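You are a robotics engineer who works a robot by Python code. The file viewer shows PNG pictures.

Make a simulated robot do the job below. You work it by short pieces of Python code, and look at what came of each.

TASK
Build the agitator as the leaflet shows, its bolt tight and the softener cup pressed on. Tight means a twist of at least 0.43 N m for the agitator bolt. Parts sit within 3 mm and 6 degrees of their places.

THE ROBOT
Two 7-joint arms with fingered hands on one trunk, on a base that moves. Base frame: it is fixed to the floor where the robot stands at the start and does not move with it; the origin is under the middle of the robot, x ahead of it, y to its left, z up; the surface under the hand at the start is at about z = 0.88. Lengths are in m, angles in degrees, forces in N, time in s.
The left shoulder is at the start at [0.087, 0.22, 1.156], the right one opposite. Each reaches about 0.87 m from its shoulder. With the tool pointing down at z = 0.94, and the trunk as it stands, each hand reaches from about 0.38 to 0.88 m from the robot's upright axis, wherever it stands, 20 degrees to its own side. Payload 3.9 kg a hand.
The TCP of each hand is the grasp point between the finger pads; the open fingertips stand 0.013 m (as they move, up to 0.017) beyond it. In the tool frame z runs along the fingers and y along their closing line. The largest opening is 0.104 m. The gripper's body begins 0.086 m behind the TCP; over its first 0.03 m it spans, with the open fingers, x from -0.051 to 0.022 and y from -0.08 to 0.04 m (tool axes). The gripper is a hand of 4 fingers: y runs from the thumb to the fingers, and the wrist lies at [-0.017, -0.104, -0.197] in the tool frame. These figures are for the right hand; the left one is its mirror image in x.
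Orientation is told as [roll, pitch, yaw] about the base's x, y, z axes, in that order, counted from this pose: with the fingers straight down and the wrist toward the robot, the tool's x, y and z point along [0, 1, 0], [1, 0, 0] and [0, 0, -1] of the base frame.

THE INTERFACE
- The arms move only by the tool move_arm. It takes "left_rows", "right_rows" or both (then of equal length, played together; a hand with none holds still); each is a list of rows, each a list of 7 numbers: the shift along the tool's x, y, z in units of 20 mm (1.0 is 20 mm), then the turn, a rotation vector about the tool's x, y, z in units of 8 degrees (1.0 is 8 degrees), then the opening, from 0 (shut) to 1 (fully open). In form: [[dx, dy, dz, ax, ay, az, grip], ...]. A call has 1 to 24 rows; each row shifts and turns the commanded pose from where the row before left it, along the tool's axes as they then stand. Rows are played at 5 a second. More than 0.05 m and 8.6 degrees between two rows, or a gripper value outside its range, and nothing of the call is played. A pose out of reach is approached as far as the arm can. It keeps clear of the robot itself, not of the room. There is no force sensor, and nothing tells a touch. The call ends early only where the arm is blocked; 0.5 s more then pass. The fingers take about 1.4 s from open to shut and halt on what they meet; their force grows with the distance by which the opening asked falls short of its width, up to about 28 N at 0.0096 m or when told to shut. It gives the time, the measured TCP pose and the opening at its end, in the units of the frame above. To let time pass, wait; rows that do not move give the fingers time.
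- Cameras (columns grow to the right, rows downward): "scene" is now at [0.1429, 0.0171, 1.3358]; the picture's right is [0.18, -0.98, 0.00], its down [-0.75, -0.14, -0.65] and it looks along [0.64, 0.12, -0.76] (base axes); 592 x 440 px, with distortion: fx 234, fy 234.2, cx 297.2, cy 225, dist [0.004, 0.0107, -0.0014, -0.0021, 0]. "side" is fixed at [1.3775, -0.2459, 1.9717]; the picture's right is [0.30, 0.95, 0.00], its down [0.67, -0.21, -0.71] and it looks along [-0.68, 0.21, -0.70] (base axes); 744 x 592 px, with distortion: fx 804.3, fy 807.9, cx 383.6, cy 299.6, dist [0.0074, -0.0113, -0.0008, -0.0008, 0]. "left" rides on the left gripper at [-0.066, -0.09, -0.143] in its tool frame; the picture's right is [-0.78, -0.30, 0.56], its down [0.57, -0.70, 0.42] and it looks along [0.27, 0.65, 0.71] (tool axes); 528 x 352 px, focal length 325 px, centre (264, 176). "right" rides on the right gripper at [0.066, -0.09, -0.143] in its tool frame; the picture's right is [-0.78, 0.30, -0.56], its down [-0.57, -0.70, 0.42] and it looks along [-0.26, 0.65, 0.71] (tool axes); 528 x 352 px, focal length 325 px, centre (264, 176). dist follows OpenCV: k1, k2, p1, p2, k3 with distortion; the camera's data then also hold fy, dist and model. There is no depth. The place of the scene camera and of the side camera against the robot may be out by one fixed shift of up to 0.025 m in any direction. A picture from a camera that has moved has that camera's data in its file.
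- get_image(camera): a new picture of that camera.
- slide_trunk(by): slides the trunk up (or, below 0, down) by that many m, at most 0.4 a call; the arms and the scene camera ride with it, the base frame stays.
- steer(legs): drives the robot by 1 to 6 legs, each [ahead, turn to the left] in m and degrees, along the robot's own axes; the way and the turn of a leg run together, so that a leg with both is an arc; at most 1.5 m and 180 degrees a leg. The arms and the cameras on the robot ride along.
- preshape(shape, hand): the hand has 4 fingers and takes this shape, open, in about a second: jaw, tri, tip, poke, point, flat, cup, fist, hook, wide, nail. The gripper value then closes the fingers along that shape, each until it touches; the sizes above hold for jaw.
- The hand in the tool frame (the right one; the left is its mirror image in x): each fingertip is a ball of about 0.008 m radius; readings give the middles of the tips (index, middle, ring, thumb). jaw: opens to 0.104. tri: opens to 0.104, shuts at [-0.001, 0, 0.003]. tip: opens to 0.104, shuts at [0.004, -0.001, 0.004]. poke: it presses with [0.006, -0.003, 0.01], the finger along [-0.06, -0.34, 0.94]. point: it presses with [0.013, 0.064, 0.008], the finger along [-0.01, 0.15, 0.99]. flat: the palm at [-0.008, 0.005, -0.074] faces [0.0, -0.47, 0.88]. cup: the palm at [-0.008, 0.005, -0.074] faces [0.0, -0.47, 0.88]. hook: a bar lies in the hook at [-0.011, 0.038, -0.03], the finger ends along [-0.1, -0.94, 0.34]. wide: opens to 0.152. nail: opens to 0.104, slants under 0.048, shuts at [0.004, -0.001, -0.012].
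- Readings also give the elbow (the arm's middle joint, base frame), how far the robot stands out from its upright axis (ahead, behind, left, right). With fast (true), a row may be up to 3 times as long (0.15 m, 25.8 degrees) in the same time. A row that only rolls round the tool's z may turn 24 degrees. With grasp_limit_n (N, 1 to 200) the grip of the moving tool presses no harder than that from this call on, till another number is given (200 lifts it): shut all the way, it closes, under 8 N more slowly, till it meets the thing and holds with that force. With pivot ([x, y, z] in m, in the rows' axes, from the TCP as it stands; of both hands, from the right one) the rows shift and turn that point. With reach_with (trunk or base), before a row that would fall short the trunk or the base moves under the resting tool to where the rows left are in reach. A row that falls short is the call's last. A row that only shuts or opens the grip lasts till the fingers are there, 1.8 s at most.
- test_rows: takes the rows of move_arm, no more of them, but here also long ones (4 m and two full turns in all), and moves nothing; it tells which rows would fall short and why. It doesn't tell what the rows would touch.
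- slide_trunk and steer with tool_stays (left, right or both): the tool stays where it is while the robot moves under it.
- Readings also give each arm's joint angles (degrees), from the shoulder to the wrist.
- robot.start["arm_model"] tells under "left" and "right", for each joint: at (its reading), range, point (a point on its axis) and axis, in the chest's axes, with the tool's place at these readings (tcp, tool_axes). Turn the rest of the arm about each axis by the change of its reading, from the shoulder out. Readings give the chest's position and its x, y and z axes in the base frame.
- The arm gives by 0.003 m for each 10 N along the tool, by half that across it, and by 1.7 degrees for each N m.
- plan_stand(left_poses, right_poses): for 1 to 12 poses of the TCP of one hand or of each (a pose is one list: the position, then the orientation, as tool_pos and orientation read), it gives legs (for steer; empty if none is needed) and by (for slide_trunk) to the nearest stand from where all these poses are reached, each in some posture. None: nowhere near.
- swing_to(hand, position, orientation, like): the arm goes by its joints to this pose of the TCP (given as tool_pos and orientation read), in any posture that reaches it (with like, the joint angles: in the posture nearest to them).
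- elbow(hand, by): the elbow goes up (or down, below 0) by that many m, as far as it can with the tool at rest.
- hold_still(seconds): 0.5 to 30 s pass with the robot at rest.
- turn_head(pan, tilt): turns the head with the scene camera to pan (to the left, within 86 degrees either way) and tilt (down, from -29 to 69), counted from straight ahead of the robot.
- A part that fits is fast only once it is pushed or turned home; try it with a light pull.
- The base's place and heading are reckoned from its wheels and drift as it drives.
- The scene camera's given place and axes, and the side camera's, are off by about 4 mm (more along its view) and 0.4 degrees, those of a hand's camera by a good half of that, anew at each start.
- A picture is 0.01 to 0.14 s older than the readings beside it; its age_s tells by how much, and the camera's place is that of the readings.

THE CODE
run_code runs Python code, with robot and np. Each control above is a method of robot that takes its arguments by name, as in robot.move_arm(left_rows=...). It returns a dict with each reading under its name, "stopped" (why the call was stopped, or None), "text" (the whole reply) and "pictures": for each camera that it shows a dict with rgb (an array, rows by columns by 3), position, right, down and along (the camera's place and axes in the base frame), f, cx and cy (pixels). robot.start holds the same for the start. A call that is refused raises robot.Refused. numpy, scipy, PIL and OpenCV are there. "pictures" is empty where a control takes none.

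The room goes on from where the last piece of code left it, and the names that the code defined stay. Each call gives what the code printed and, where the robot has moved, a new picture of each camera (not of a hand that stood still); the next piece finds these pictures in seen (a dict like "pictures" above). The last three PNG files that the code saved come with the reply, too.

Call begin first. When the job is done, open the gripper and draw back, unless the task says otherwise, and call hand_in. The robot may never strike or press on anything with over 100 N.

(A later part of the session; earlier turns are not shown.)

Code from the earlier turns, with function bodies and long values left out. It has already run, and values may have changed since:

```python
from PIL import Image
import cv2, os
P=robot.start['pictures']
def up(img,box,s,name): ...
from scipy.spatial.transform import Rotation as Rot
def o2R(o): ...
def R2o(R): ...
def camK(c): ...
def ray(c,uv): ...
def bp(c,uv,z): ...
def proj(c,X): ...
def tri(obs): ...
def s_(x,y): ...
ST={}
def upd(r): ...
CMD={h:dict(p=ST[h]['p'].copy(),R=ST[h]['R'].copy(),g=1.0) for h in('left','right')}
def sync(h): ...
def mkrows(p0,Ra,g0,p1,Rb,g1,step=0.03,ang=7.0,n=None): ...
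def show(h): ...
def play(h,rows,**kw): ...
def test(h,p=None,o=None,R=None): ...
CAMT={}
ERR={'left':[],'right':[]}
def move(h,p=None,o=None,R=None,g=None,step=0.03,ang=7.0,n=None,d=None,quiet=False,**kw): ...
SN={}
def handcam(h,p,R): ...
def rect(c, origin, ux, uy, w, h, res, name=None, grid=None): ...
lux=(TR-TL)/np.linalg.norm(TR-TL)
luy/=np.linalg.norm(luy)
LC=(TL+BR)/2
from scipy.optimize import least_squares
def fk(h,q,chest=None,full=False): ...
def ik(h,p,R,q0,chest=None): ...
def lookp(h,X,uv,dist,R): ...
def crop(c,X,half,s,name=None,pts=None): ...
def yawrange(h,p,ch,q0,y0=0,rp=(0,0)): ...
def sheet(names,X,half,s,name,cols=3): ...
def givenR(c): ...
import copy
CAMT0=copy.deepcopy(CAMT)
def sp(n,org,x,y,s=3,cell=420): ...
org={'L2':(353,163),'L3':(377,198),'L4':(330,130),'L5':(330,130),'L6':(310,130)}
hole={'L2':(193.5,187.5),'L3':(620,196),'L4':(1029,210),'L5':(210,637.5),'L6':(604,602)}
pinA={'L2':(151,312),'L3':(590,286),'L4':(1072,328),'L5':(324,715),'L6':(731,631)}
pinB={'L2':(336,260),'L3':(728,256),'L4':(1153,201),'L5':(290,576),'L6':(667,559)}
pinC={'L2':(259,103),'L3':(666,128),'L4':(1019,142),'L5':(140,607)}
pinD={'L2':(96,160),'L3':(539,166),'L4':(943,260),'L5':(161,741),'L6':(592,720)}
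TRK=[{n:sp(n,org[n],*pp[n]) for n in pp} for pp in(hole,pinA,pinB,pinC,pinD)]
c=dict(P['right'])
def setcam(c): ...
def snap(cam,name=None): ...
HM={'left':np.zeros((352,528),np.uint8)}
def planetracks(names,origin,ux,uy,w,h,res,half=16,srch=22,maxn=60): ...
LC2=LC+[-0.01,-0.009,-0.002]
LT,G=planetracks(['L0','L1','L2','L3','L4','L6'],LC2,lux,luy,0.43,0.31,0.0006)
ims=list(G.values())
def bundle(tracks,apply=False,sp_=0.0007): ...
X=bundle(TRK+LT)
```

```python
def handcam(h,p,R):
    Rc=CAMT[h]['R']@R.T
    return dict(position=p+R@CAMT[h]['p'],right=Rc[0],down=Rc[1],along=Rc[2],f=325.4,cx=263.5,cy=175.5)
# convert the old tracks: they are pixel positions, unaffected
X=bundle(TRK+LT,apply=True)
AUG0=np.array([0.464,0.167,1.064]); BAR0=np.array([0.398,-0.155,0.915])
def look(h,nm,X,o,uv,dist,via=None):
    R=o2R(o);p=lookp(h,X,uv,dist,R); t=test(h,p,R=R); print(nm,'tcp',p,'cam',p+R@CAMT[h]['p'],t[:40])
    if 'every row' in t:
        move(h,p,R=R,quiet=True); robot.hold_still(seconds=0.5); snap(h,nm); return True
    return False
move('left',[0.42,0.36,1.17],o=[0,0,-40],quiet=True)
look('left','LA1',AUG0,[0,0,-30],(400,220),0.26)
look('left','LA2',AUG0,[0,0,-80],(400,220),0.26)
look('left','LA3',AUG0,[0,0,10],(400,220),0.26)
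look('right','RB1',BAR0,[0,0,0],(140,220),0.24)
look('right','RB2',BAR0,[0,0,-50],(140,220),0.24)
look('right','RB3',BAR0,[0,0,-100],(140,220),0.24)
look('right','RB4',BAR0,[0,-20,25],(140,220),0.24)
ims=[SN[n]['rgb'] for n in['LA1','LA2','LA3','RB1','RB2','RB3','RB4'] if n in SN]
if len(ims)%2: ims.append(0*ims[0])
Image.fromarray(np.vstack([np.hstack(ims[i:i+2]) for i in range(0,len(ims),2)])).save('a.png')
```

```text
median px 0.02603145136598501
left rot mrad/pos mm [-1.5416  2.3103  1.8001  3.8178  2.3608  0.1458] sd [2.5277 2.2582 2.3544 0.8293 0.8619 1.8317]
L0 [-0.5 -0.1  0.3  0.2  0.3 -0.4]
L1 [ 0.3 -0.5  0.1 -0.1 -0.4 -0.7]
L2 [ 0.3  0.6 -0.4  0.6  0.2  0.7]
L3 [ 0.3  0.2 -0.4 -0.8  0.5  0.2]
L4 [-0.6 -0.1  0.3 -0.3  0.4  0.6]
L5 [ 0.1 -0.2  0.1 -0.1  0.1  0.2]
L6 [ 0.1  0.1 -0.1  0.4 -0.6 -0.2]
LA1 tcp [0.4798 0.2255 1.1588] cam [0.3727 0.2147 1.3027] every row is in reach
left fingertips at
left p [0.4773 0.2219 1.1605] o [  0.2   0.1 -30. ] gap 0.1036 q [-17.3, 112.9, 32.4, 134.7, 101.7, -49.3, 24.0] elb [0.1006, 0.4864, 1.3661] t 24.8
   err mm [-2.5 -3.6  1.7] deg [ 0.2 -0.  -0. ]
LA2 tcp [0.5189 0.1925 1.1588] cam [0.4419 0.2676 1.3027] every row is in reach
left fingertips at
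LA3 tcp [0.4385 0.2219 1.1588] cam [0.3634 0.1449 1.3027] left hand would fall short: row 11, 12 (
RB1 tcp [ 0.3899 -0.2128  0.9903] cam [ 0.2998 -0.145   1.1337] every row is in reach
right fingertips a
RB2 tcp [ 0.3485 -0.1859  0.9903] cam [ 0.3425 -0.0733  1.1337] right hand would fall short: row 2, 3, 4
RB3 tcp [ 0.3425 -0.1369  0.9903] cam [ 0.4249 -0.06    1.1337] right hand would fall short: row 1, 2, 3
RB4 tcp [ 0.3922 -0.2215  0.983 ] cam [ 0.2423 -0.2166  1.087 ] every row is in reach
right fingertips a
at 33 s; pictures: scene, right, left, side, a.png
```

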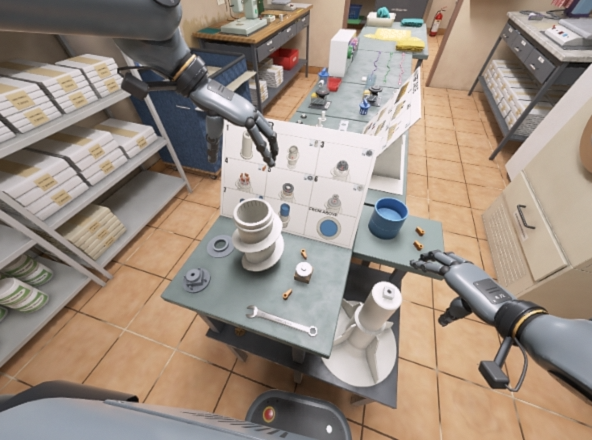

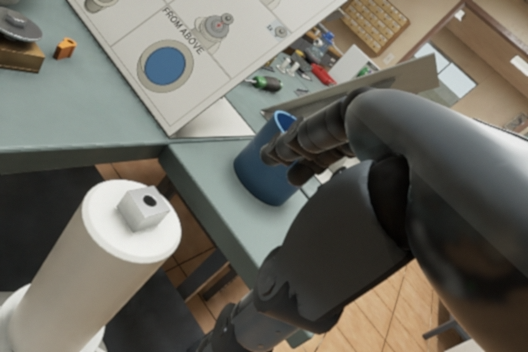

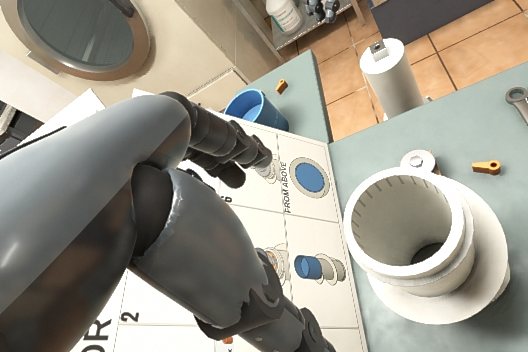

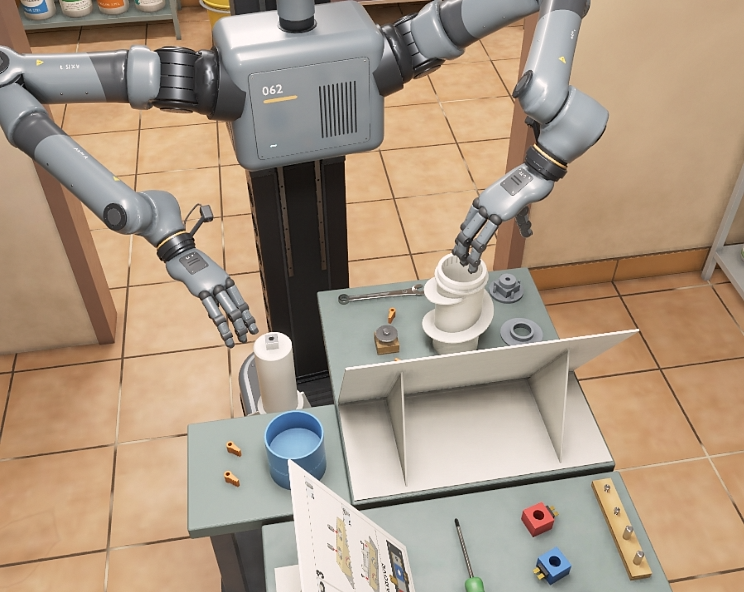

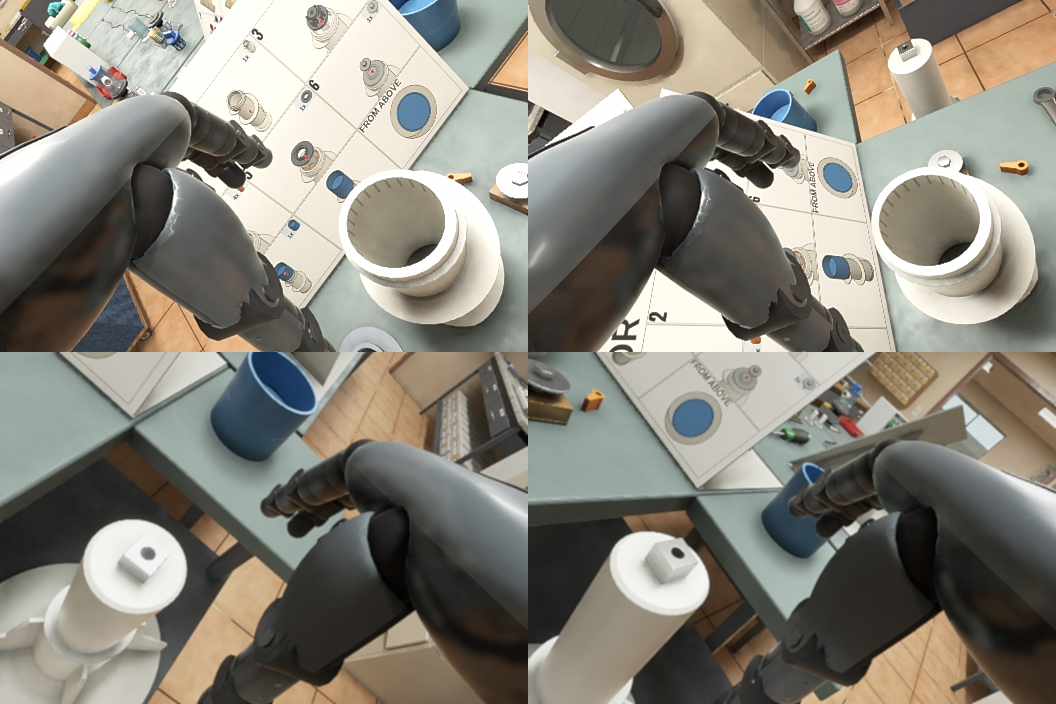

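```python
show('right');show('left')
print(ST['r']['text'])
for o in([0,0,0],[0,0,-50],[0,0,-100]):
    R=o2R(o);p=lookp('right',BAR0,(140,220),0.24,R); print(p,test('right',p,R=R))
```

```text
right p [ 0.3938 -0.2236  0.9842] o [ -0.  -20.3  24.8] gap 0.1037 q [-54.7, 90.1, 30.8, 139.1, -134.8, 17.1, -142.0] elb [0.0116, -0.5049, 1.2784] t 32.3
left p [0.5184 0.1932 1.1601] o [  0.3  -0.1 -79.9] gap 0.1036 q [-48.4, 138.1, 57.1, 98.6, 155.9, -58.3, -58.4] elb [0.1913, 0.4186, 1.4203] t 32.3
time_s: 32.3
left_tool_pos: [0.5184, 0.1932, 1.1601]
left_orientation: [0.3, -0.1, -79.9]
left_finger_gap: 0.1036
left_shape: jaw
left_fingertips: [[-0.0114, 0.0592, 0.0026], [0.0114, 0.0603, 0.0038], [0.0352, 0.0606, 0.0006], [-0.0001, -0.0599, 0.0012]]
left_joint angles: [-48.4, 138.1, 57.1, 98.6, 155.9, -58.3, -58.4]
left_elbow: [0.1913, 0.4186, 1.4203]
right_tool_pos: [0.3938, -0.2236, 0.9842]
right_orientation: [0.0, -20.3, 24.8]
right_finger_gap: 0.1037
right_shape: jaw
right_fingertips: [[0.0127, 0.0587, 0.0031], [-0.0108, 0.0596, 0.004], [-0.0355, 0.0599, 0.0001], [0.0004, -0.0611, 0.0012]]
right_joint angles: [-54.7, 90.1, 30.8, 139.1, -134.8, 17.1, -142.0]
right_elbow: [0.0116, -0.5049, 1.2784]
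right joints allow a turn about the tool's z of: [10.0, 0.0]
trunk travel left (down, up): [-0.7, 0.24]
robot x, y, heading: [-0.0004, -0.0012, 0.1]
stands out: [0.575, 0.235, 0.497, 0.574]
chest position: [0.0006, -0.0002, 1.2477]
chest axes: [[1.0, -0.0001, -0.0003], [0.0001, 1.0, -0.0001], [0.0003, 0.0001, 1.0]]
head pan, tilt: [10.6, 49.7]
[ 0.3899 -0.2128  0.9903] every row is in reach
right fingertips at the last pose, as now bent (base frame): [[0.448, -0.201, 0.988], [0.449, -0.224, 0.987], [0.449, -0.248, 0.991], [0.329, -0.214, 0.99]]
[ 0.3485 -0.1859  0.9903] right hand would fall short: row 2, 3, 4, 5, 6, 7, 8, 9, 10, 11, 12 (row 2: joint 4, 7 at its end (1 is at the shoulder); short by 0.003 m and 3.0 degrees; another posture of the arm reaches the last pose; with reach_with the robot looks for a place from which the rows are in reach)
right fingertips at the last pose, as now bent (base frame): [[0.395, -0.224, 0.988], [0.378, -0.24, 0.987], [0.36, -0.255, 0.991], [0.309, -0.141, 0.991]]
[ 0.3425 -0.1369  0.9903] right hand would fall short: row 2, 3, 4, 5, 6, 7, 8, 9, 10, 11, 12 (row 2: joint 4, 7 at its end (1 is at the shoulder); short by 0.009 m and 11.0 degrees; another posture of the arm reaches the last pose; with reach_with the robot looks for a place from which the rows are in reach)
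right fingertips at the last pose, as now bent (base frame): [[0.344, -0.198, 0.988], [0.321, -0.195, 0.987], [0.297, -0.191, 0.991], [0.352, -0.079, 0.99]]
at 33 s; pictures: scene, side
```

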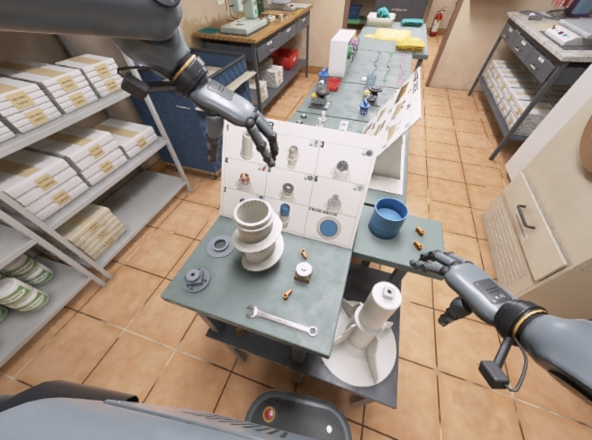

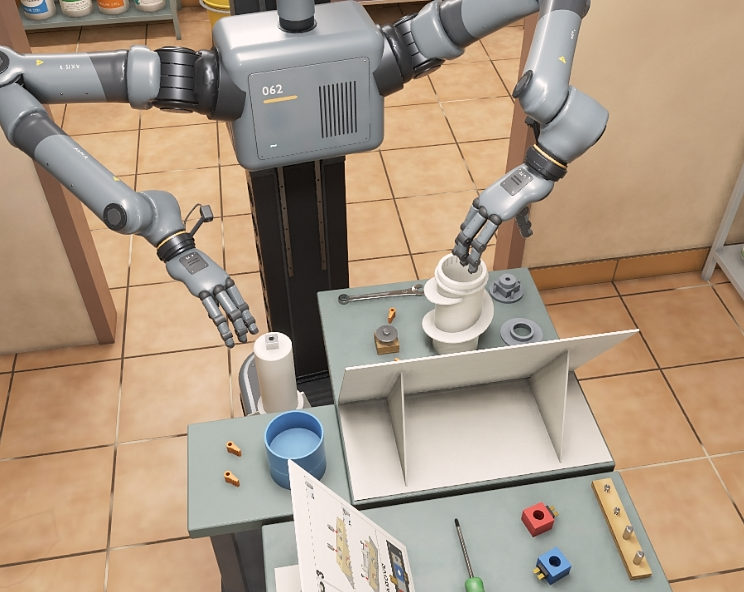

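```python
move('right',[0.47,-0.25,1.12],o=[0,0,0])
r=upd(robot.steer(legs=[[-0.1,0]])); print(r['text'])
for h in CMD: print(h,ST[h]['p']-CMD[h]['p'])
```

```text
right p [ 0.4678 -0.2494  1.1229] o [ 0.1  0.1 -0.1] gap 0.1037 q [-37.0, 113.3, 45.8, 121.3, -92.4, 56.0, -135.5] elb [0.1027, -0.4847, 1.3677] t 34.6
   err mm [-2.2  0.6  2.9] deg [ 0.1  0.1 -0.1]
time_s: 36.3
left_tool_pos: [0.4187, 0.1928, 1.1585]
left_orientation: [0.0, 0.0, -80.2]
left_finger_gap: 0.1036
left_shape: jaw
left_fingertips: [[-0.0114, 0.0592, 0.0026], [0.0114, 0.0603, 0.0038], [0.0352, 0.0606, 0.0006], [-0.0001, -0.0599, 0.0012]]
left_joint angles: [-48.8, 138.3, 57.1, 98.5, 156.0, -58.3, -58.5]
left_elbow: [0.0937, 0.4128, 1.4238]
right_tool_pos: [0.3681, -0.25, 1.1229]
right_orientation: [0.1, 0.1, -0.1]
right_finger_gap: 0.1037
right_shape: jaw
right_fingertips: [[0.0127, 0.0587, 0.0031], [-0.0108, 0.0596, 0.004], [-0.0355, 0.0599, 0.0001], [0.0004, -0.0611, 0.0012]]
right_joint angles: [-37.1, 113.3, 45.7, 121.2, -92.4, 55.8, -135.6]
right_elbow: [0.0047, -0.4839, 1.3649]
trunk travel left (down, up): [-0.702, 0.238]
robot x, y, heading: [-0.1023, 0.0013, 0.1]
stands out: [0.576, 0.235, 0.496, 0.564]
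chest position: [-0.1003, 0.0007, 1.2492]
chest axes: [[1.0, -0.0012, -0.0008], [0.0012, 1.0, 0.0001], [0.0008, -0.0001, 1.0]]
head pan, tilt: [10.6, 49.7]
left [-0.1002  0.0003 -0.0003]
right [-0.1019  0.      0.0029]
at 36 s; pictures: scene, right, left, side
```

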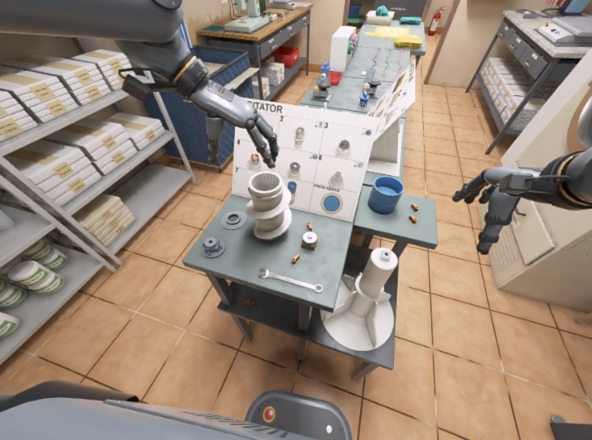

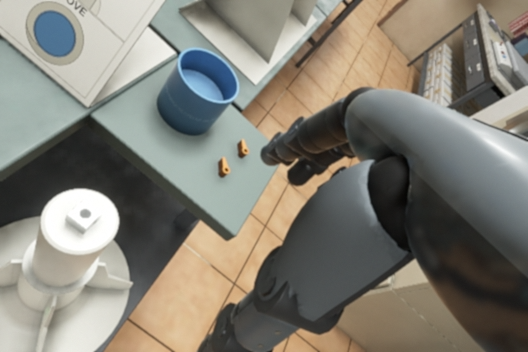

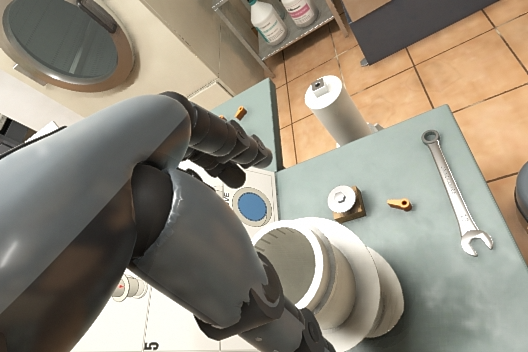

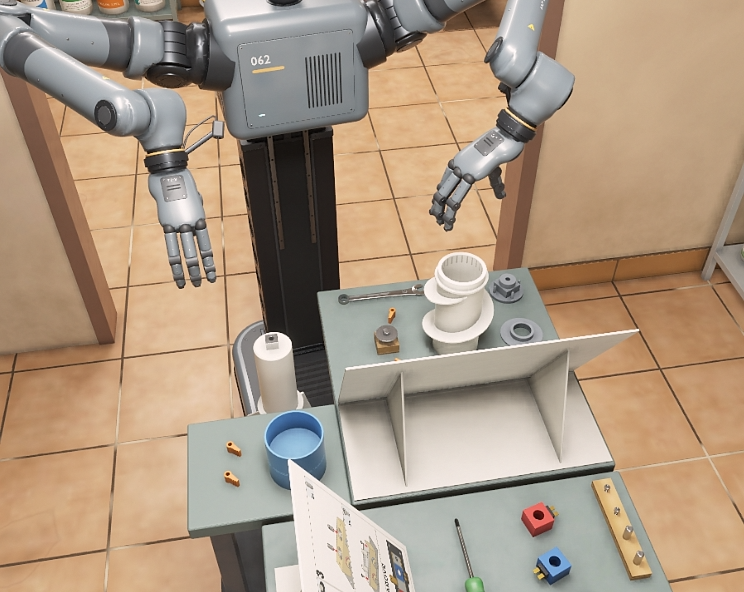

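```python
CMD['left']['p']=CMD['left']['p']+[-0.1003,0,0];CMD['right']['p']=CMD['right']['p']+[-0.101,0,0.001]
def swing(h,p,o,like):
    r=upd(robot.swing_to(hand=h,position=[float(x) for x in p],orientation=[float(x) for x in o],like=[float(x) for x in like]))
    CMD[h]['p']=np.array(p,float);CMD[h]['R']=o2R(o);ERR[h]=[]
    show(h);print(r['stopped'],(ST[h]['p']-p)*1000); return r
move('right',[0.34,-0.40,1.18],quiet=True)
q,e=ik('right',np.array([0.36,-0.38,1.18]),o2R([0,0,30]),[40,60,-10,115,75,-95,40]); print(q,e)
q0=np.array(ST['right']['q'])
for t in np.linspace(0,1,9): print(fk('right',q0+(q-q0)*t)[0])
```

```text
[  14.0968   55.3089   29.4012  124.8116   80.5541 -106.3816   -0.9352] 0.0005408467993044473
[ 0.338  -0.3999  1.1835]
[ 0.3746 -0.3025  1.297 ]
[ 0.3718 -0.2929  1.4505]
[ 0.355  -0.3814  1.5611]
[ 0.3578 -0.5099  1.5692]
[ 0.3893 -0.5922  1.4788]
[ 0.4225 -0.5779  1.347 ]
[ 0.4176 -0.4855  1.2372]
[ 0.36 -0.38  1.18]
at 38 s; pictures: scene, right, side
```

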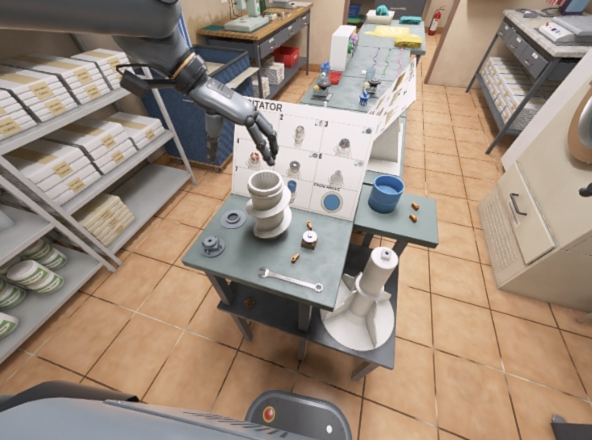

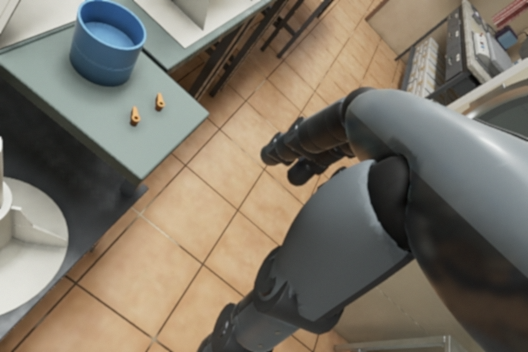

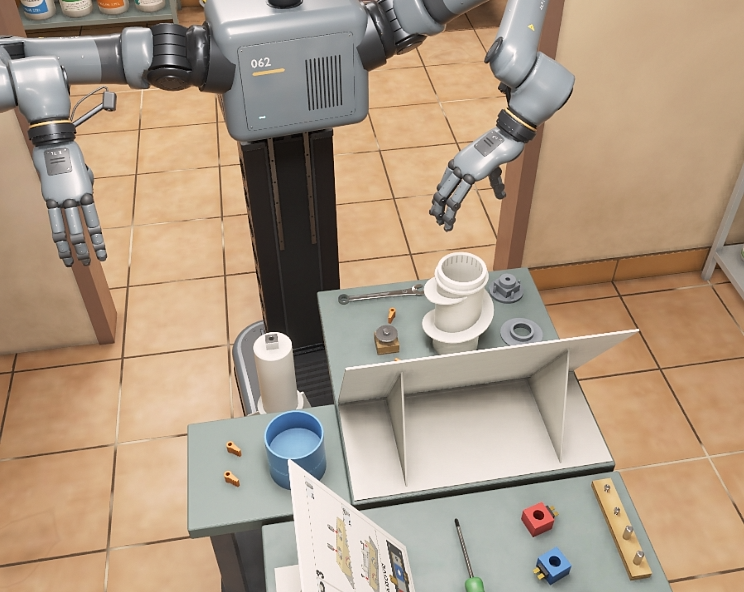

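```python
try:
    swing('right',np.array([0.36,-0.38,1.18]),[0,0,30],q)
except robot.Refused as ex:
    print('refused',ex)
```

```text
right p [ 0.3592 -0.3801  1.1795] o [ 0.2  0.1 29.9] gap 0.1038 q [-1.0, 73.9, 32.4, 123.8, 93.7, -87.8, -0.2] elb [-0.0102, -0.5082, 1.1825] t 43.3
None [-0.8 -0.1 -0.5]
at 43 s; pictures: scene, right, side
```

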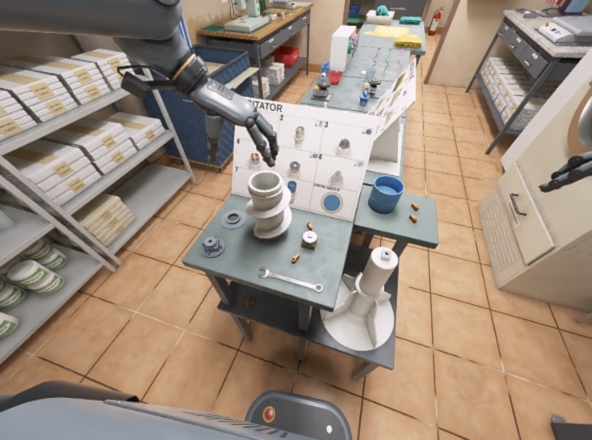

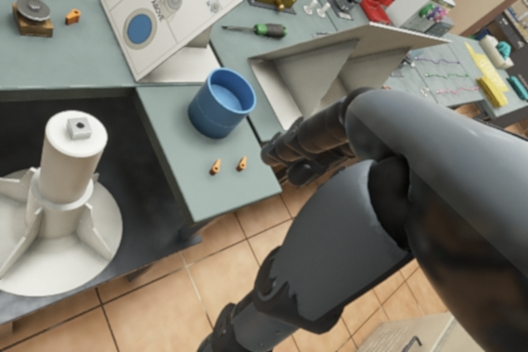

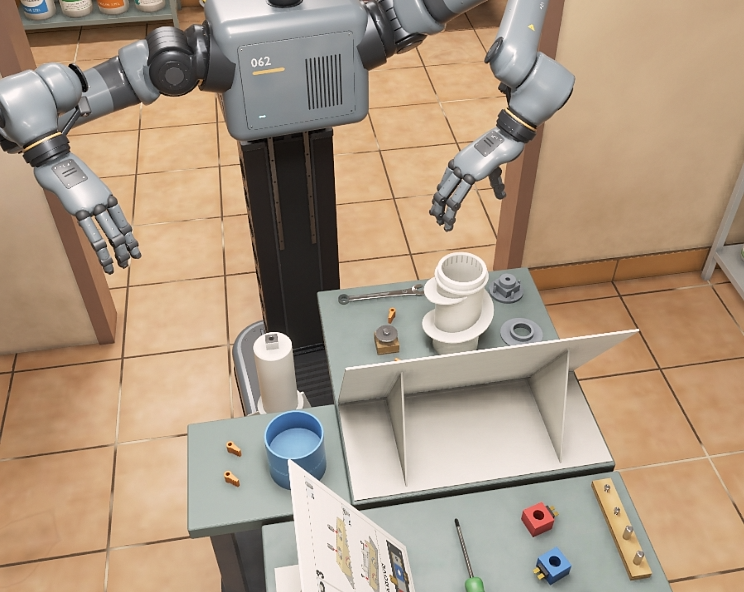

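```python
move('left',[0.42,0.33,1.19],o=[0,0,-30])
q,e=ik('left',np.array([0.42,0.33,1.19]),o2R([0,0,-30]),[20,70,10,115,90,-95,10]); print(q,e)
swing('left',np.array([0.42,0.33,1.19]),[0,0,-30],q)
snap('right','RC0')
move('right',[0.40,-0.24,1.08],o=[0,0,20],quiet=True)
look('right','RC1',BAR0,[0,0,20],(140,220),0.24)
look('right','RC2',BAR0,[0,0,-30],(140,220),0.24)
look('right','RC3',BAR0,[0,-20,25],(140,220),0.24)
look('right','RC4',BAR0,[0,0,70],(140,220),0.24)
look('right','RC5',BAR0,[0,0,115],(140,220),0.25)
ims=[SN[n]['rgb'] for n in['RC0','RC1','RC2','RC3','RC4','RC5'] if n in SN]
if len(ims)%2: ims.append(0*ims[0])
Image.fromarray(np.vstack([np.hstack(ims[i:i+2]) for i in range(0,len(ims),2)])).save('a.png')
print(np.array(ERR['right']).round(1))
```

```text
left p [0.4185 0.3301 1.1907] o [ -0.4  -0.3 -30.1] gap 0.1036 q [-31.9, 111.1, 46.0, 114.3, 114.9, -55.9, -0.6] elb [-0.0009, 0.4866, 1.3562] t 45.4
   err mm [-1.5  0.1  0.7] deg [-0.5 -0.1 -0.1]
[ 22.5517  70.3408  10.8963 118.7589  85.2458 -90.2962   5.9982] 4.71418283506682e-05
left p [0.4202 0.3298 1.1891] o [  0.3   0.  -29.9] gap 0.1036 q [22.7, 70.4, 10.7, 119.0, 85.0, -90.2, 6.4] elb [0.068, 0.4896, 1.1759] t 47.6
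None [ 0.2 -0.2 -0.9]
RC1 tcp [ 0.4101 -0.2121  0.9903] cam [ 0.3023 -0.1792  1.1337] every row is in reach
right fingertips a
RC2 tcp [ 0.362  -0.201   0.9903] cam [ 0.3179 -0.0972  1.1337] every row is in reach
right fingertips a
RC3 tcp [ 0.3922 -0.2215  0.983 ] cam [ 0.2423 -0.2166  1.087 ] every row is in reach
right fingertips a
RC4 tcp [ 0.4496 -0.1824  0.9903] cam [ 0.355  -0.2439  1.1337] every row is in reach
right fingertips a
RC5 tcp [ 0.4552 -0.1418  0.9995] cam [ 0.4318 -0.2521  1.1429] every row is in reach
right fingertips a
[[ 0.1 -1.8 -0.8 -0.2 -0.3 -0.1]
 [ 0.1  1.5 -2.  -0.2 -0.1  0. ]
 [ 0.8  0.1  0.9  0.  -0.4 -0.3]
 [-1.1 -0.6 -0.7 -0.1 -0.   0.3]
 [ 0.1  0.7 -0.4 -0.1  0.  -0.1]
 [-0.4 -1.8 -0.1  0.1 -0.   0.1]]
at 61 s; pictures: scene, right, left, side, a.png
```

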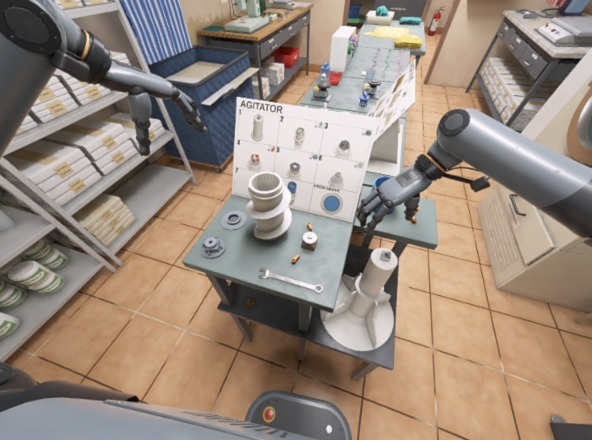

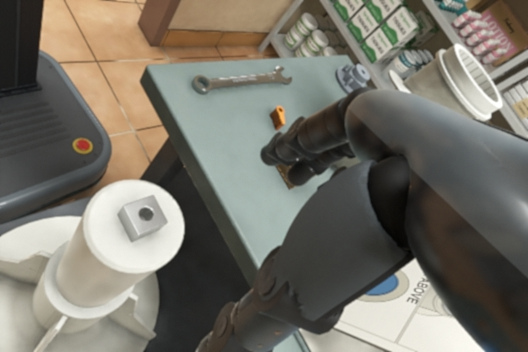

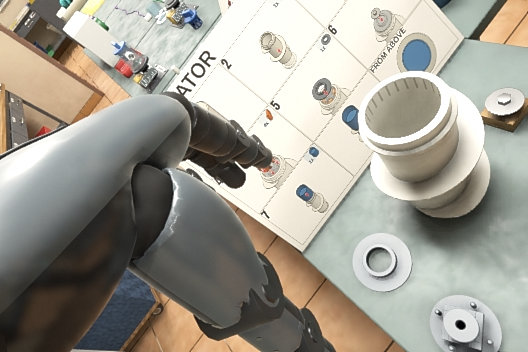

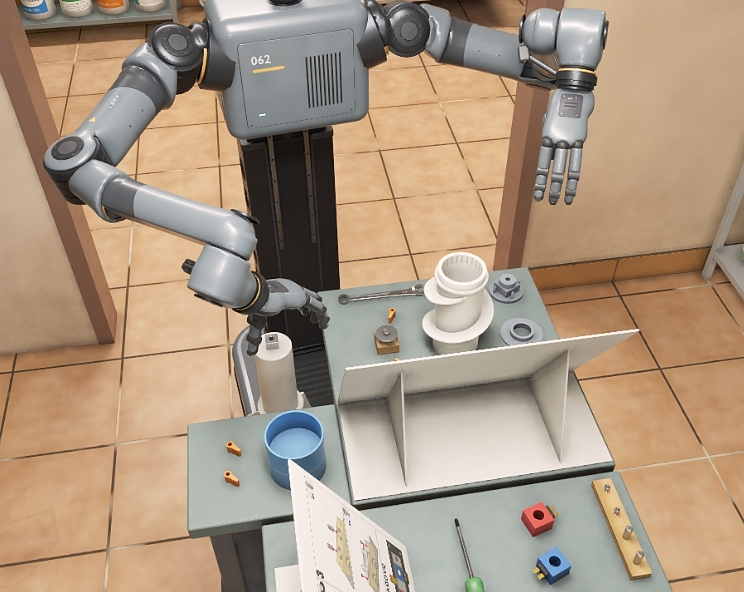

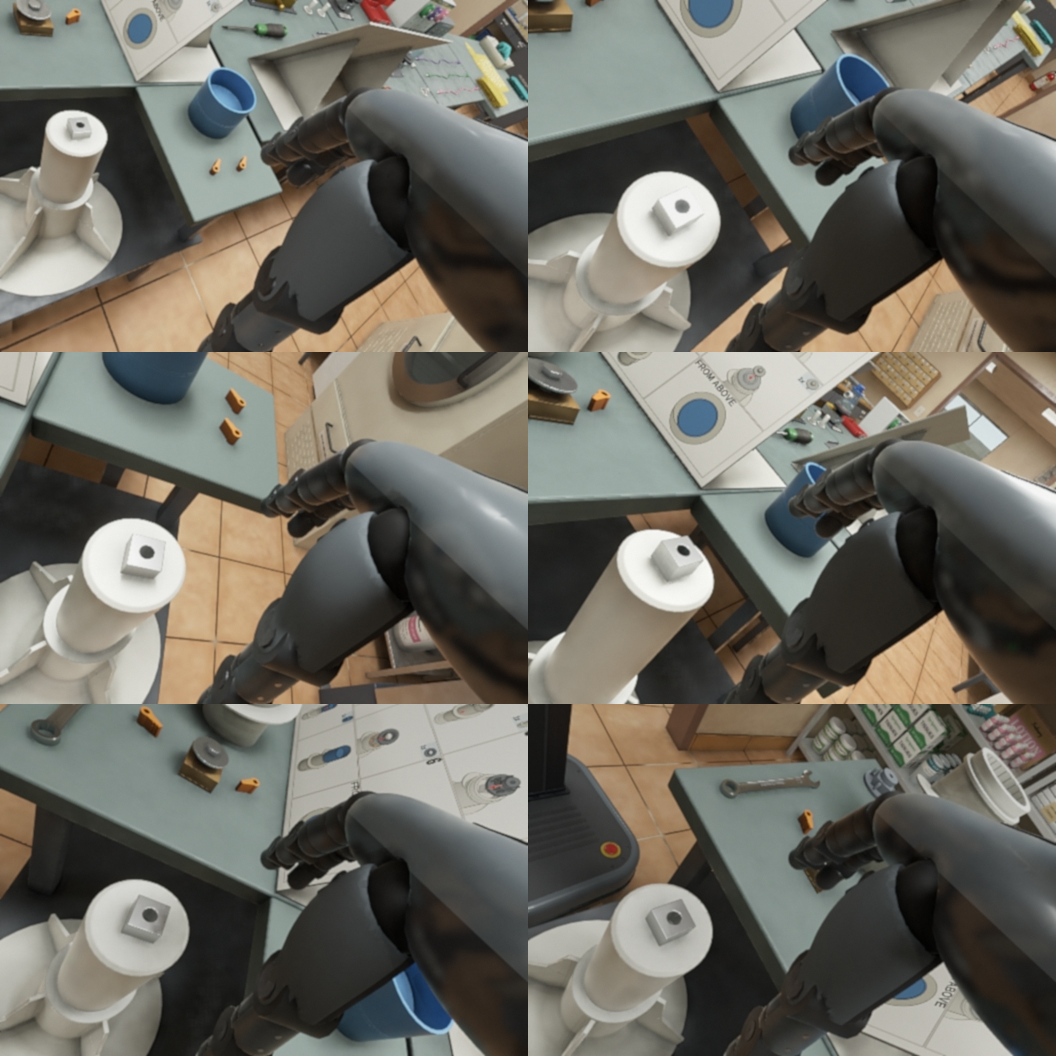

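```python
move('right',[0.44,-0.14,1.03],o=[0,0,40],quiet=True)
BOLT0=np.array([0.431,0.047,0.915])
look('right','RD1',BOLT0,[0,0,35],(140,200),0.24)
look('right','RD2',BOLT0,[0,0,-10],(130,200),0.24)
look('right','RD3',BOLT0,[0,-30,25],(140,220),0.24)
look('right','RD4',[0.33,0.07,0.885],[0,0,30],(140,200),0.28)
look('right','RD5',[0.62,0.0,0.98],[0,-25,20],(160,150),0.30)
look('right','RD6',[0.62,0.0,0.98],[0,-10,-15],(160,130),0.32)
ims=[SN[n]['rgb'] for n in['RD1','RD2','RD3','RD4','RD5','RD6'] if n in SN]
if len(ims)%2: ims.append(0*ims[0])
Image.fromarray(np.vstack([np.hstack(ims[i:i+2]) for i in range(0,len(ims),2)])).save('a.png')
print(np.array(ERR['right']).mean(0).round(1))
```

```text
RD1 tcp [ 0.4536 -0.0173  0.9857] cam [ 0.341  -0.0134  1.1291] every row is in reach
right fingertips a
RD2 tcp [ 0.4037 -0.0202  0.9873] cam [0.3268 0.0622 1.1307] every row is in reach
right fingertips a
RD3 tcp [ 0.4149 -0.0243  0.9762] cam [ 0.2506 -0.0261  1.0553] every row is in reach
right fingertips a
RD4 tcp [ 0.3311 -0.0047  0.9914] cam [0.2192 0.0089 1.1348] every row is in reach
right fingertips a
RD5 tcp [ 0.5347 -0.1125  1.036 ] cam [ 0.3778 -0.0974  1.1279] every row is in reach
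right fingertips a
RD6 tcp [ 0.4772 -0.0525  1.0674] cam [0.385  0.0424 1.193 ] every row is in reach
right fingertips a
[-0.2 -0.1 -0.8 -0.1 -0.1  0. ]
at 78 s; pictures: scene, right, side, a.png
```

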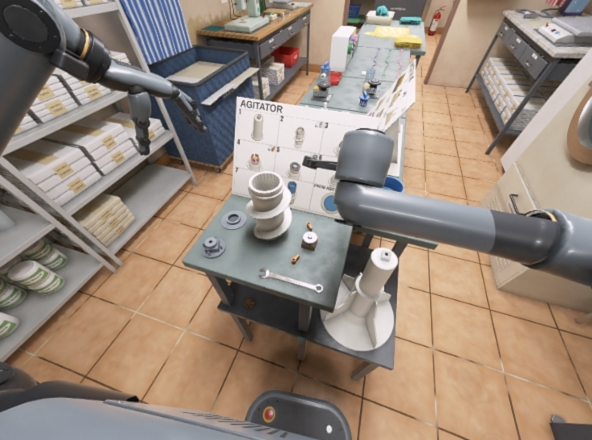

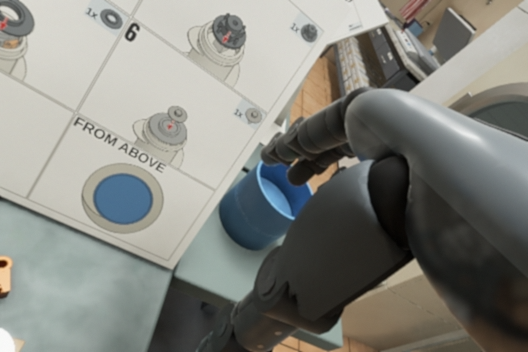

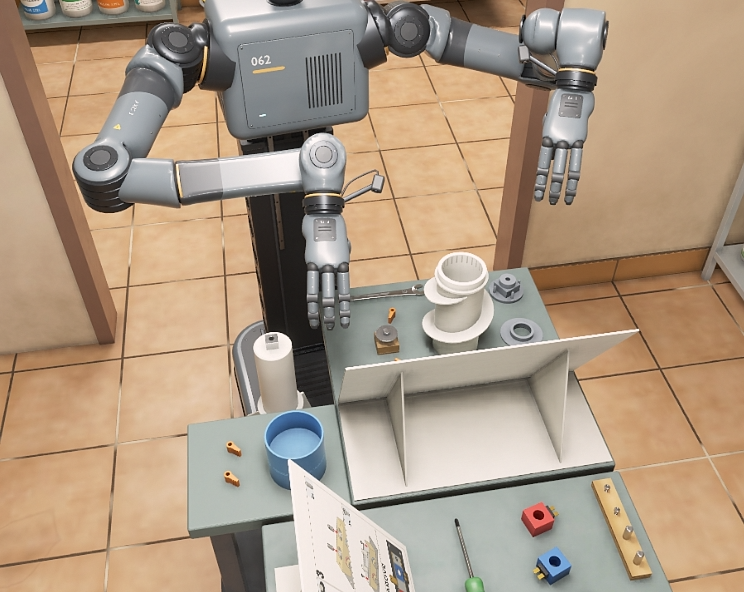

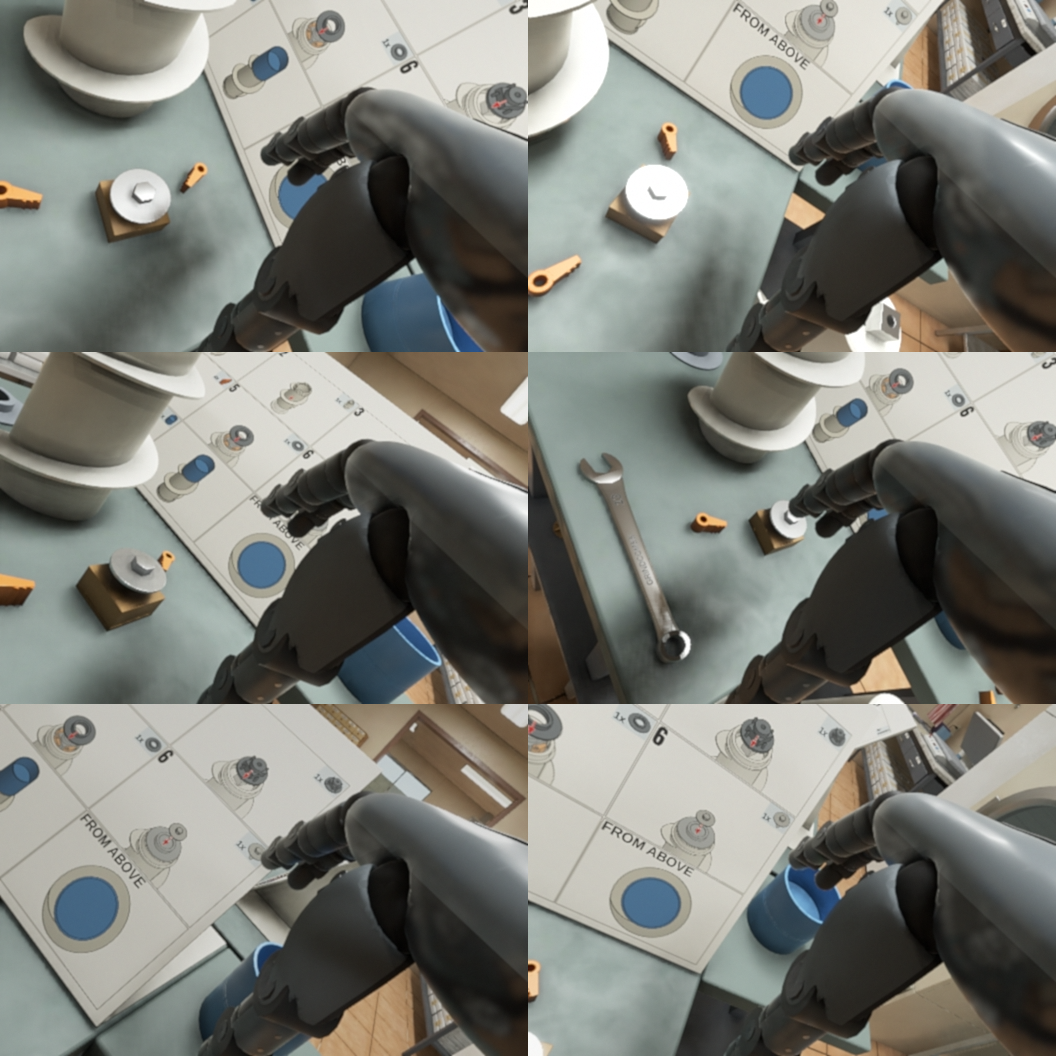

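```python
move('right',[0.42,-0.15,1.10],o=[0,0,10],quiet=True)
move('right',[0.38,-0.38,1.12],o=[0,0,20],quiet=True)
snap('left','LC0')
look('left','LC1',AUG0,[0,0,-30],(420,240),0.25)
look('left','LC2',AUG0,[0,0,20],(420,240),0.25)
look('left','LC3',AUG0,[0,0,-80],(420,240),0.25)
move('left',[0.36,0.0,1.16],o=[0,0,-60],quiet=True)
look('left','LC4',BAR0,[0,0,-60],(400,220),0.25)
look('left','LC5',BAR0,[0,0,-10],(400,220),0.25)
ims=[SN[n]['rgb'] for n in['LC0','LC1','LC2','LC3','LC4','LC5'] if n in SN]
if len(ims)%2: ims.append(0*ims[0])
Image.fromarray(np.vstack([np.hstack(ims[i:i+2]) for i in range(0,len(ims),2)])).save('a.png')
print(np.array(ERR['left']).mean(0).round(1));show('left')
```

```text
LC1 tcp [0.4991 0.2179 1.1561] cam [0.392  0.2071 1.3   ] every row is in reach
left fingertips at
LC2 tcp [0.4476 0.2266 1.1561] cam [0.387  0.1376 1.3   ] every row is in reach
left fingertips at
LC3 tcp [0.5255 0.1728 1.1561] cam [0.4485 0.2479 1.3   ] every row is in reach
left fingertips at
LC4 tcp [ 0.443  -0.1156  1.0006] cam [ 0.3449 -0.0714  1.1445] every row is in reach
left fingertips at
LC5 tcp [ 0.3967 -0.0952  1.0006] cam [ 0.2998 -0.1419  1.1445] every row is in reach
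left fingertips at
[-0.9 -0.6  0.1 -0.  -0.1  0.1]
left p [ 0.3972 -0.0943  1.0011] o [-0.2 -0.2 -9.9] gap 0.1036 q [49.8, 20.3, -62.5, 112.2, 19.6, -95.6, 71.9] elb [0.2153, 0.2641, 1.0874] t 96.5
at 97 s; pictures: scene, right, left, side, a.png
```

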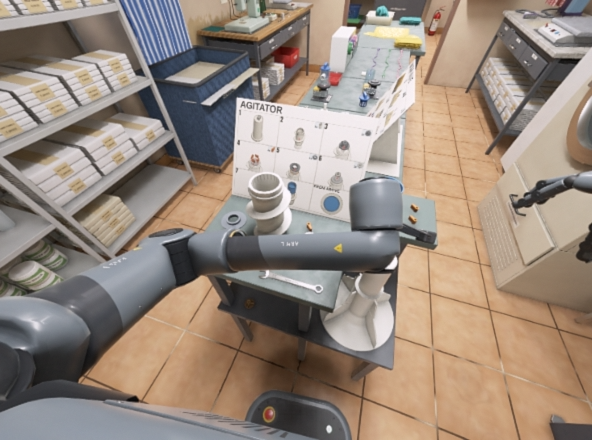

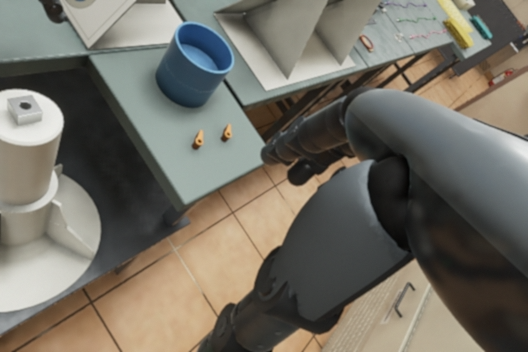

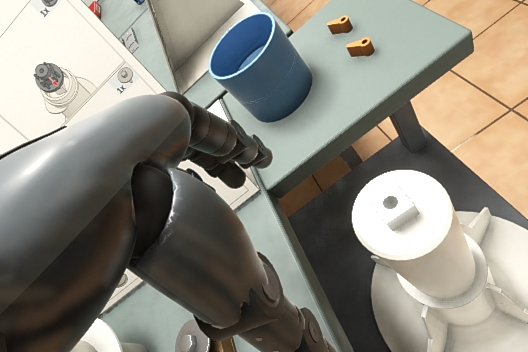

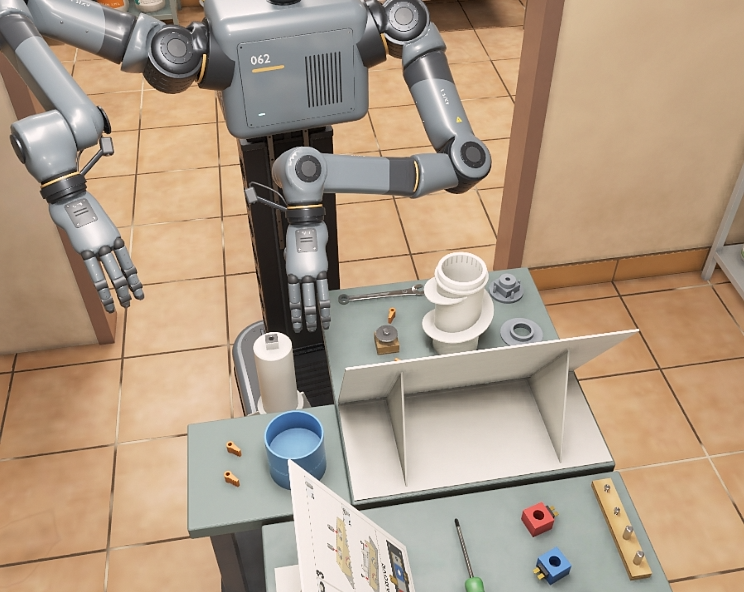

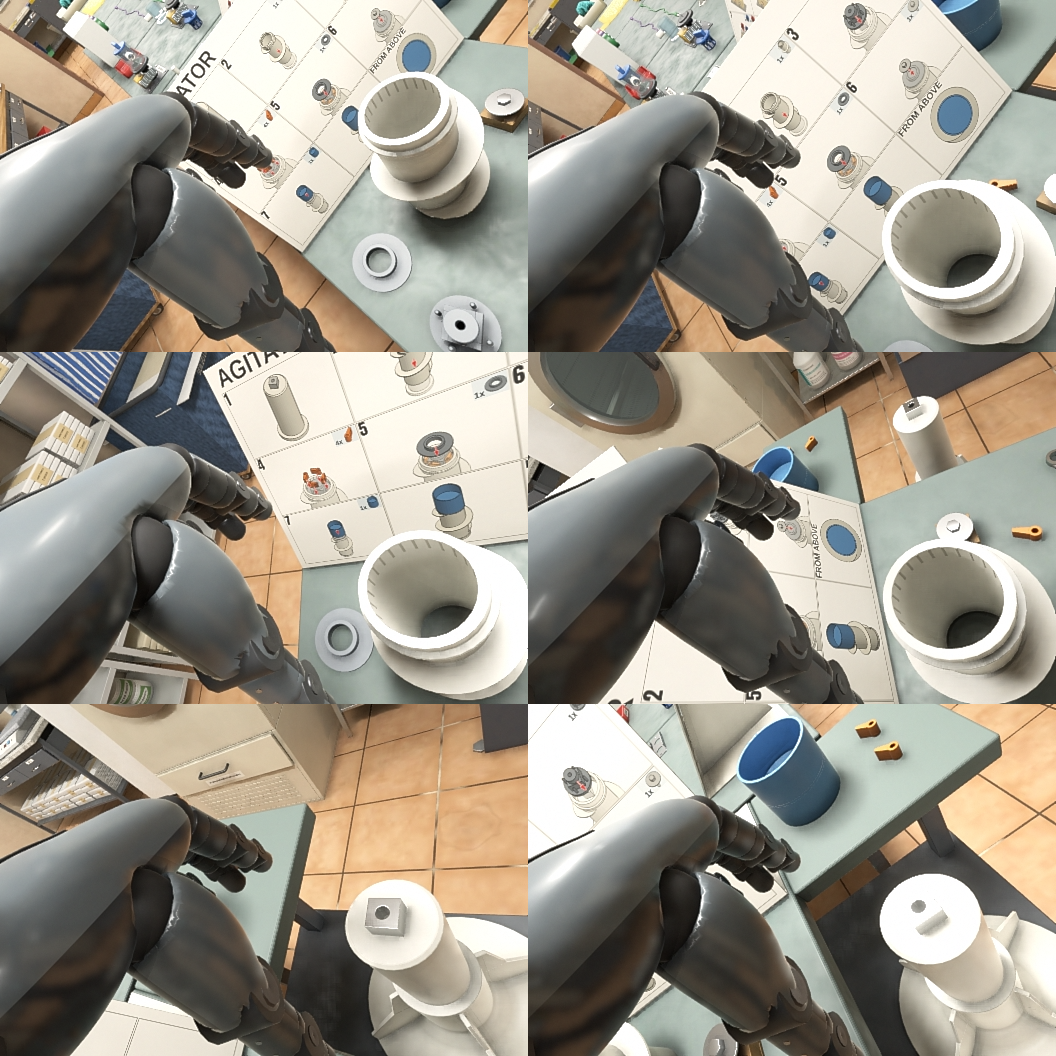

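```python
XL=X[5:]; m=np.median(XL,0); 
for it in range(3):
    _,_,V=np.linalg.svd(XL-XL.mean(0)); dd=(XL-XL.mean(0))@V[2]; XL=XL[np.abs(dd)<max(0.001,2*dd.std())]
ln=V[2]*np.sign(V[2][2]); lux=np.cross([0,0,1.],ln);lux/=np.linalg.norm(lux); lux*=-np.sign(lux[1]); luy=np.cross(lux,ln); luy*=-np.sign(luy[2])
LC2=LC2-ln*((LC2-XL.mean(0))@ln); print(ln,lux,luy,LC2,dd.std())
nm=['LC1','LC0','LC2','LC3','LC5','RD1','RD2','RD3','RD4','RD5','RD6','RC0','RC1','RC3','RC4']
LT2,G=planetracks(nm,LC2,lux,luy,0.43,0.31,0.0006,maxn=30)
print(len(LT2),{n:sum(n in t for t in LT2) for n in nm})
BN=['RC1','RC2','RC3','RC4','RC5','LC4','LC5']
def blob(c,uv,rad=9):
    g=cv2.cvtColor(c['rgb'],cv2.COLOR_RGB2GRAY).astype(float)
    u=np.array(uv,float)
    for i in range(3):
        x0,y0=int(round(u[0]))-rad,int(round(u[1]))-rad;s=g[y0:y0+2*rad+1,x0:x0+2*rad+1]
        yy,xx=np.mgrid[:2*rad+1,:2*rad+1];m=(xx-rad)**2+(yy-rad)**2<=rad*rad
        lo,hi=np.percentile(s[m],[10,85]);w=np.clip(((hi*0.7+lo*0.3)-s)/((hi-lo)*0.4),0,1)*m
        u=np.array([x0+(w*xx).sum()/w.sum(),y0+(w*yy).sum()/w.sum()])
    return tuple(u)
hb={'RC1':(154,206),'RC2':(147,200),'RC3':(155,198),'RC4':(150,211),'RC5':(146,214),'LC4':(383,208),'LC5':(391,202)}
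hb={n:blob(SN[n],hb[n],10) for n in hb};print(tri([(SN[n],hb[n]) for n in hb]))
LT2=[t for t in LT2 if len(t)>=3][:110]
X2=bundle([hb]*3+LT2+TRK+[t for t in LT if len(t)>=3][:40],apply=True); print(X2[0])
BAR=X2[0]
ims=[rect(SN[n],BAR,[0,-1,0],[-1,0,0],0.08,0.08,0.0002) for n in BN]+[np.zeros((400,400,3),np.uint8)]
Image.fromarray(np.vstack([np.hstack(ims[:4]),np.hstack(ims[4:])])).save('a.png')
```

```text
[-0.8591  0.1117  0.4994] [-0.129  -0.9916  0.    ] [-0.4952  0.0644 -0.8664] [0.6333 0.1221 1.014 ] 0.00016857982851024023
163 {'LC1': 121, 'LC0': 102, 'LC2': 64, 'LC3': 52, 'LC5': 20, 'RD1': 48, 'RD2': 44, 'RD3': 76, 'RD4': 52, 'RD5': 97, 'RD6': 78, 'RC0': 31, 'RC1': 14, 'RC3': 59, 'RC4': 77}
(array([ 0.402 , -0.1559,  0.9352]), [array([0.3, 1.5]), array([2.5, 3.7]), array([3.1, 1.7]), array([3.3, 0.3]), array([ 4.9, -0.4]), array([2.9, 0.5]), array([-1.6,  2. ])])
median px 0.045109444091378174
left rot mrad/pos mm [-1.1622  2.3745  0.8929  3.777   2.5599 -0.0008] sd [1.6198 1.3256 1.2305 0.5654 0.5229 1.0683]
right rot mrad/pos mm [-2.9369 -2.2649  1.4557 -3.1278  0.0921  2.2909] sd [1.403  1.3179 1.1971 0.4689 0.5129 0.9931]
L0 [-0.4 -0.2  0.1  0.   0.1 -0.4]
L1 [ 0.3 -0.6  0.2 -0.4 -0.2 -0.5]
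L2 [ 0.2  0.7 -0.3  0.3  0.2  0.5]
L3 [ 0.3  0.1 -0.3 -0.4  0.3  0.3]
L4 [-0.6 -0.1  0.3 -0.5  0.4  0.7]
L5 [ 0.1 -0.1  0.1 -0.1  0.1  0.2]
L6 [ 0.2  0.1 -0.   0.5 -0.7 -0.4]
LC0 [ 0.  -0.2  0.1  1.  -0.4 -0.9]
LC1 [-0.3  0.3  0.   0.3  0.2 -0.3]
LC2 [-0.3  0.6  0.2  0.3  0.2  0.7]
LC3 [-0.1 -0.5 -0.2 -0.4 -0.1 -1. ]
LC4 [-0.7 -0.2 -0.1 -0.   0.2 -0.1]
LC5 [ 0.3  0.5 -0.  -0.9  0.2  1.6]
RC0 [-0.1  0.1  0.3  0.7  0.   0.6]
RC1 [-0.3  0.7 -0.2  0.3  0.1 -0. ]
RC2 [ 0.4  0.1  0.1  0.1 -0.1 -0.1]
RC3 [ 0.3 -0.8  0.2  0.5 -0.4 -0.9]
RC4 [ 0.4 -0.3  0.4 -0.7 -0.1 -0. ]
RC5 [ 0.1 -0.1 -0.1 -0.  -0.   0. ]
RD1 [-0.   0.   0.3  0.  -0.3  0.2]
RD2 [-0.5 -0.2  0.1  0.1  0.1 -0.2]
RD3 [ 0.7  0.   0.4 -0.7 -0.5 -0.1]
RD4 [-0.3  0.4 -0.1  1.   0.3  0.4]
RD5 [-0.3 -0.6 -1.2 -1.1  0.9 -0.1]
RD6 [ 0.9  0.  -0.2 -0.4 -0.8 -0.3]
[ 0.4035 -0.1572  0.9341]
at 97 s; pictures: a.png
```

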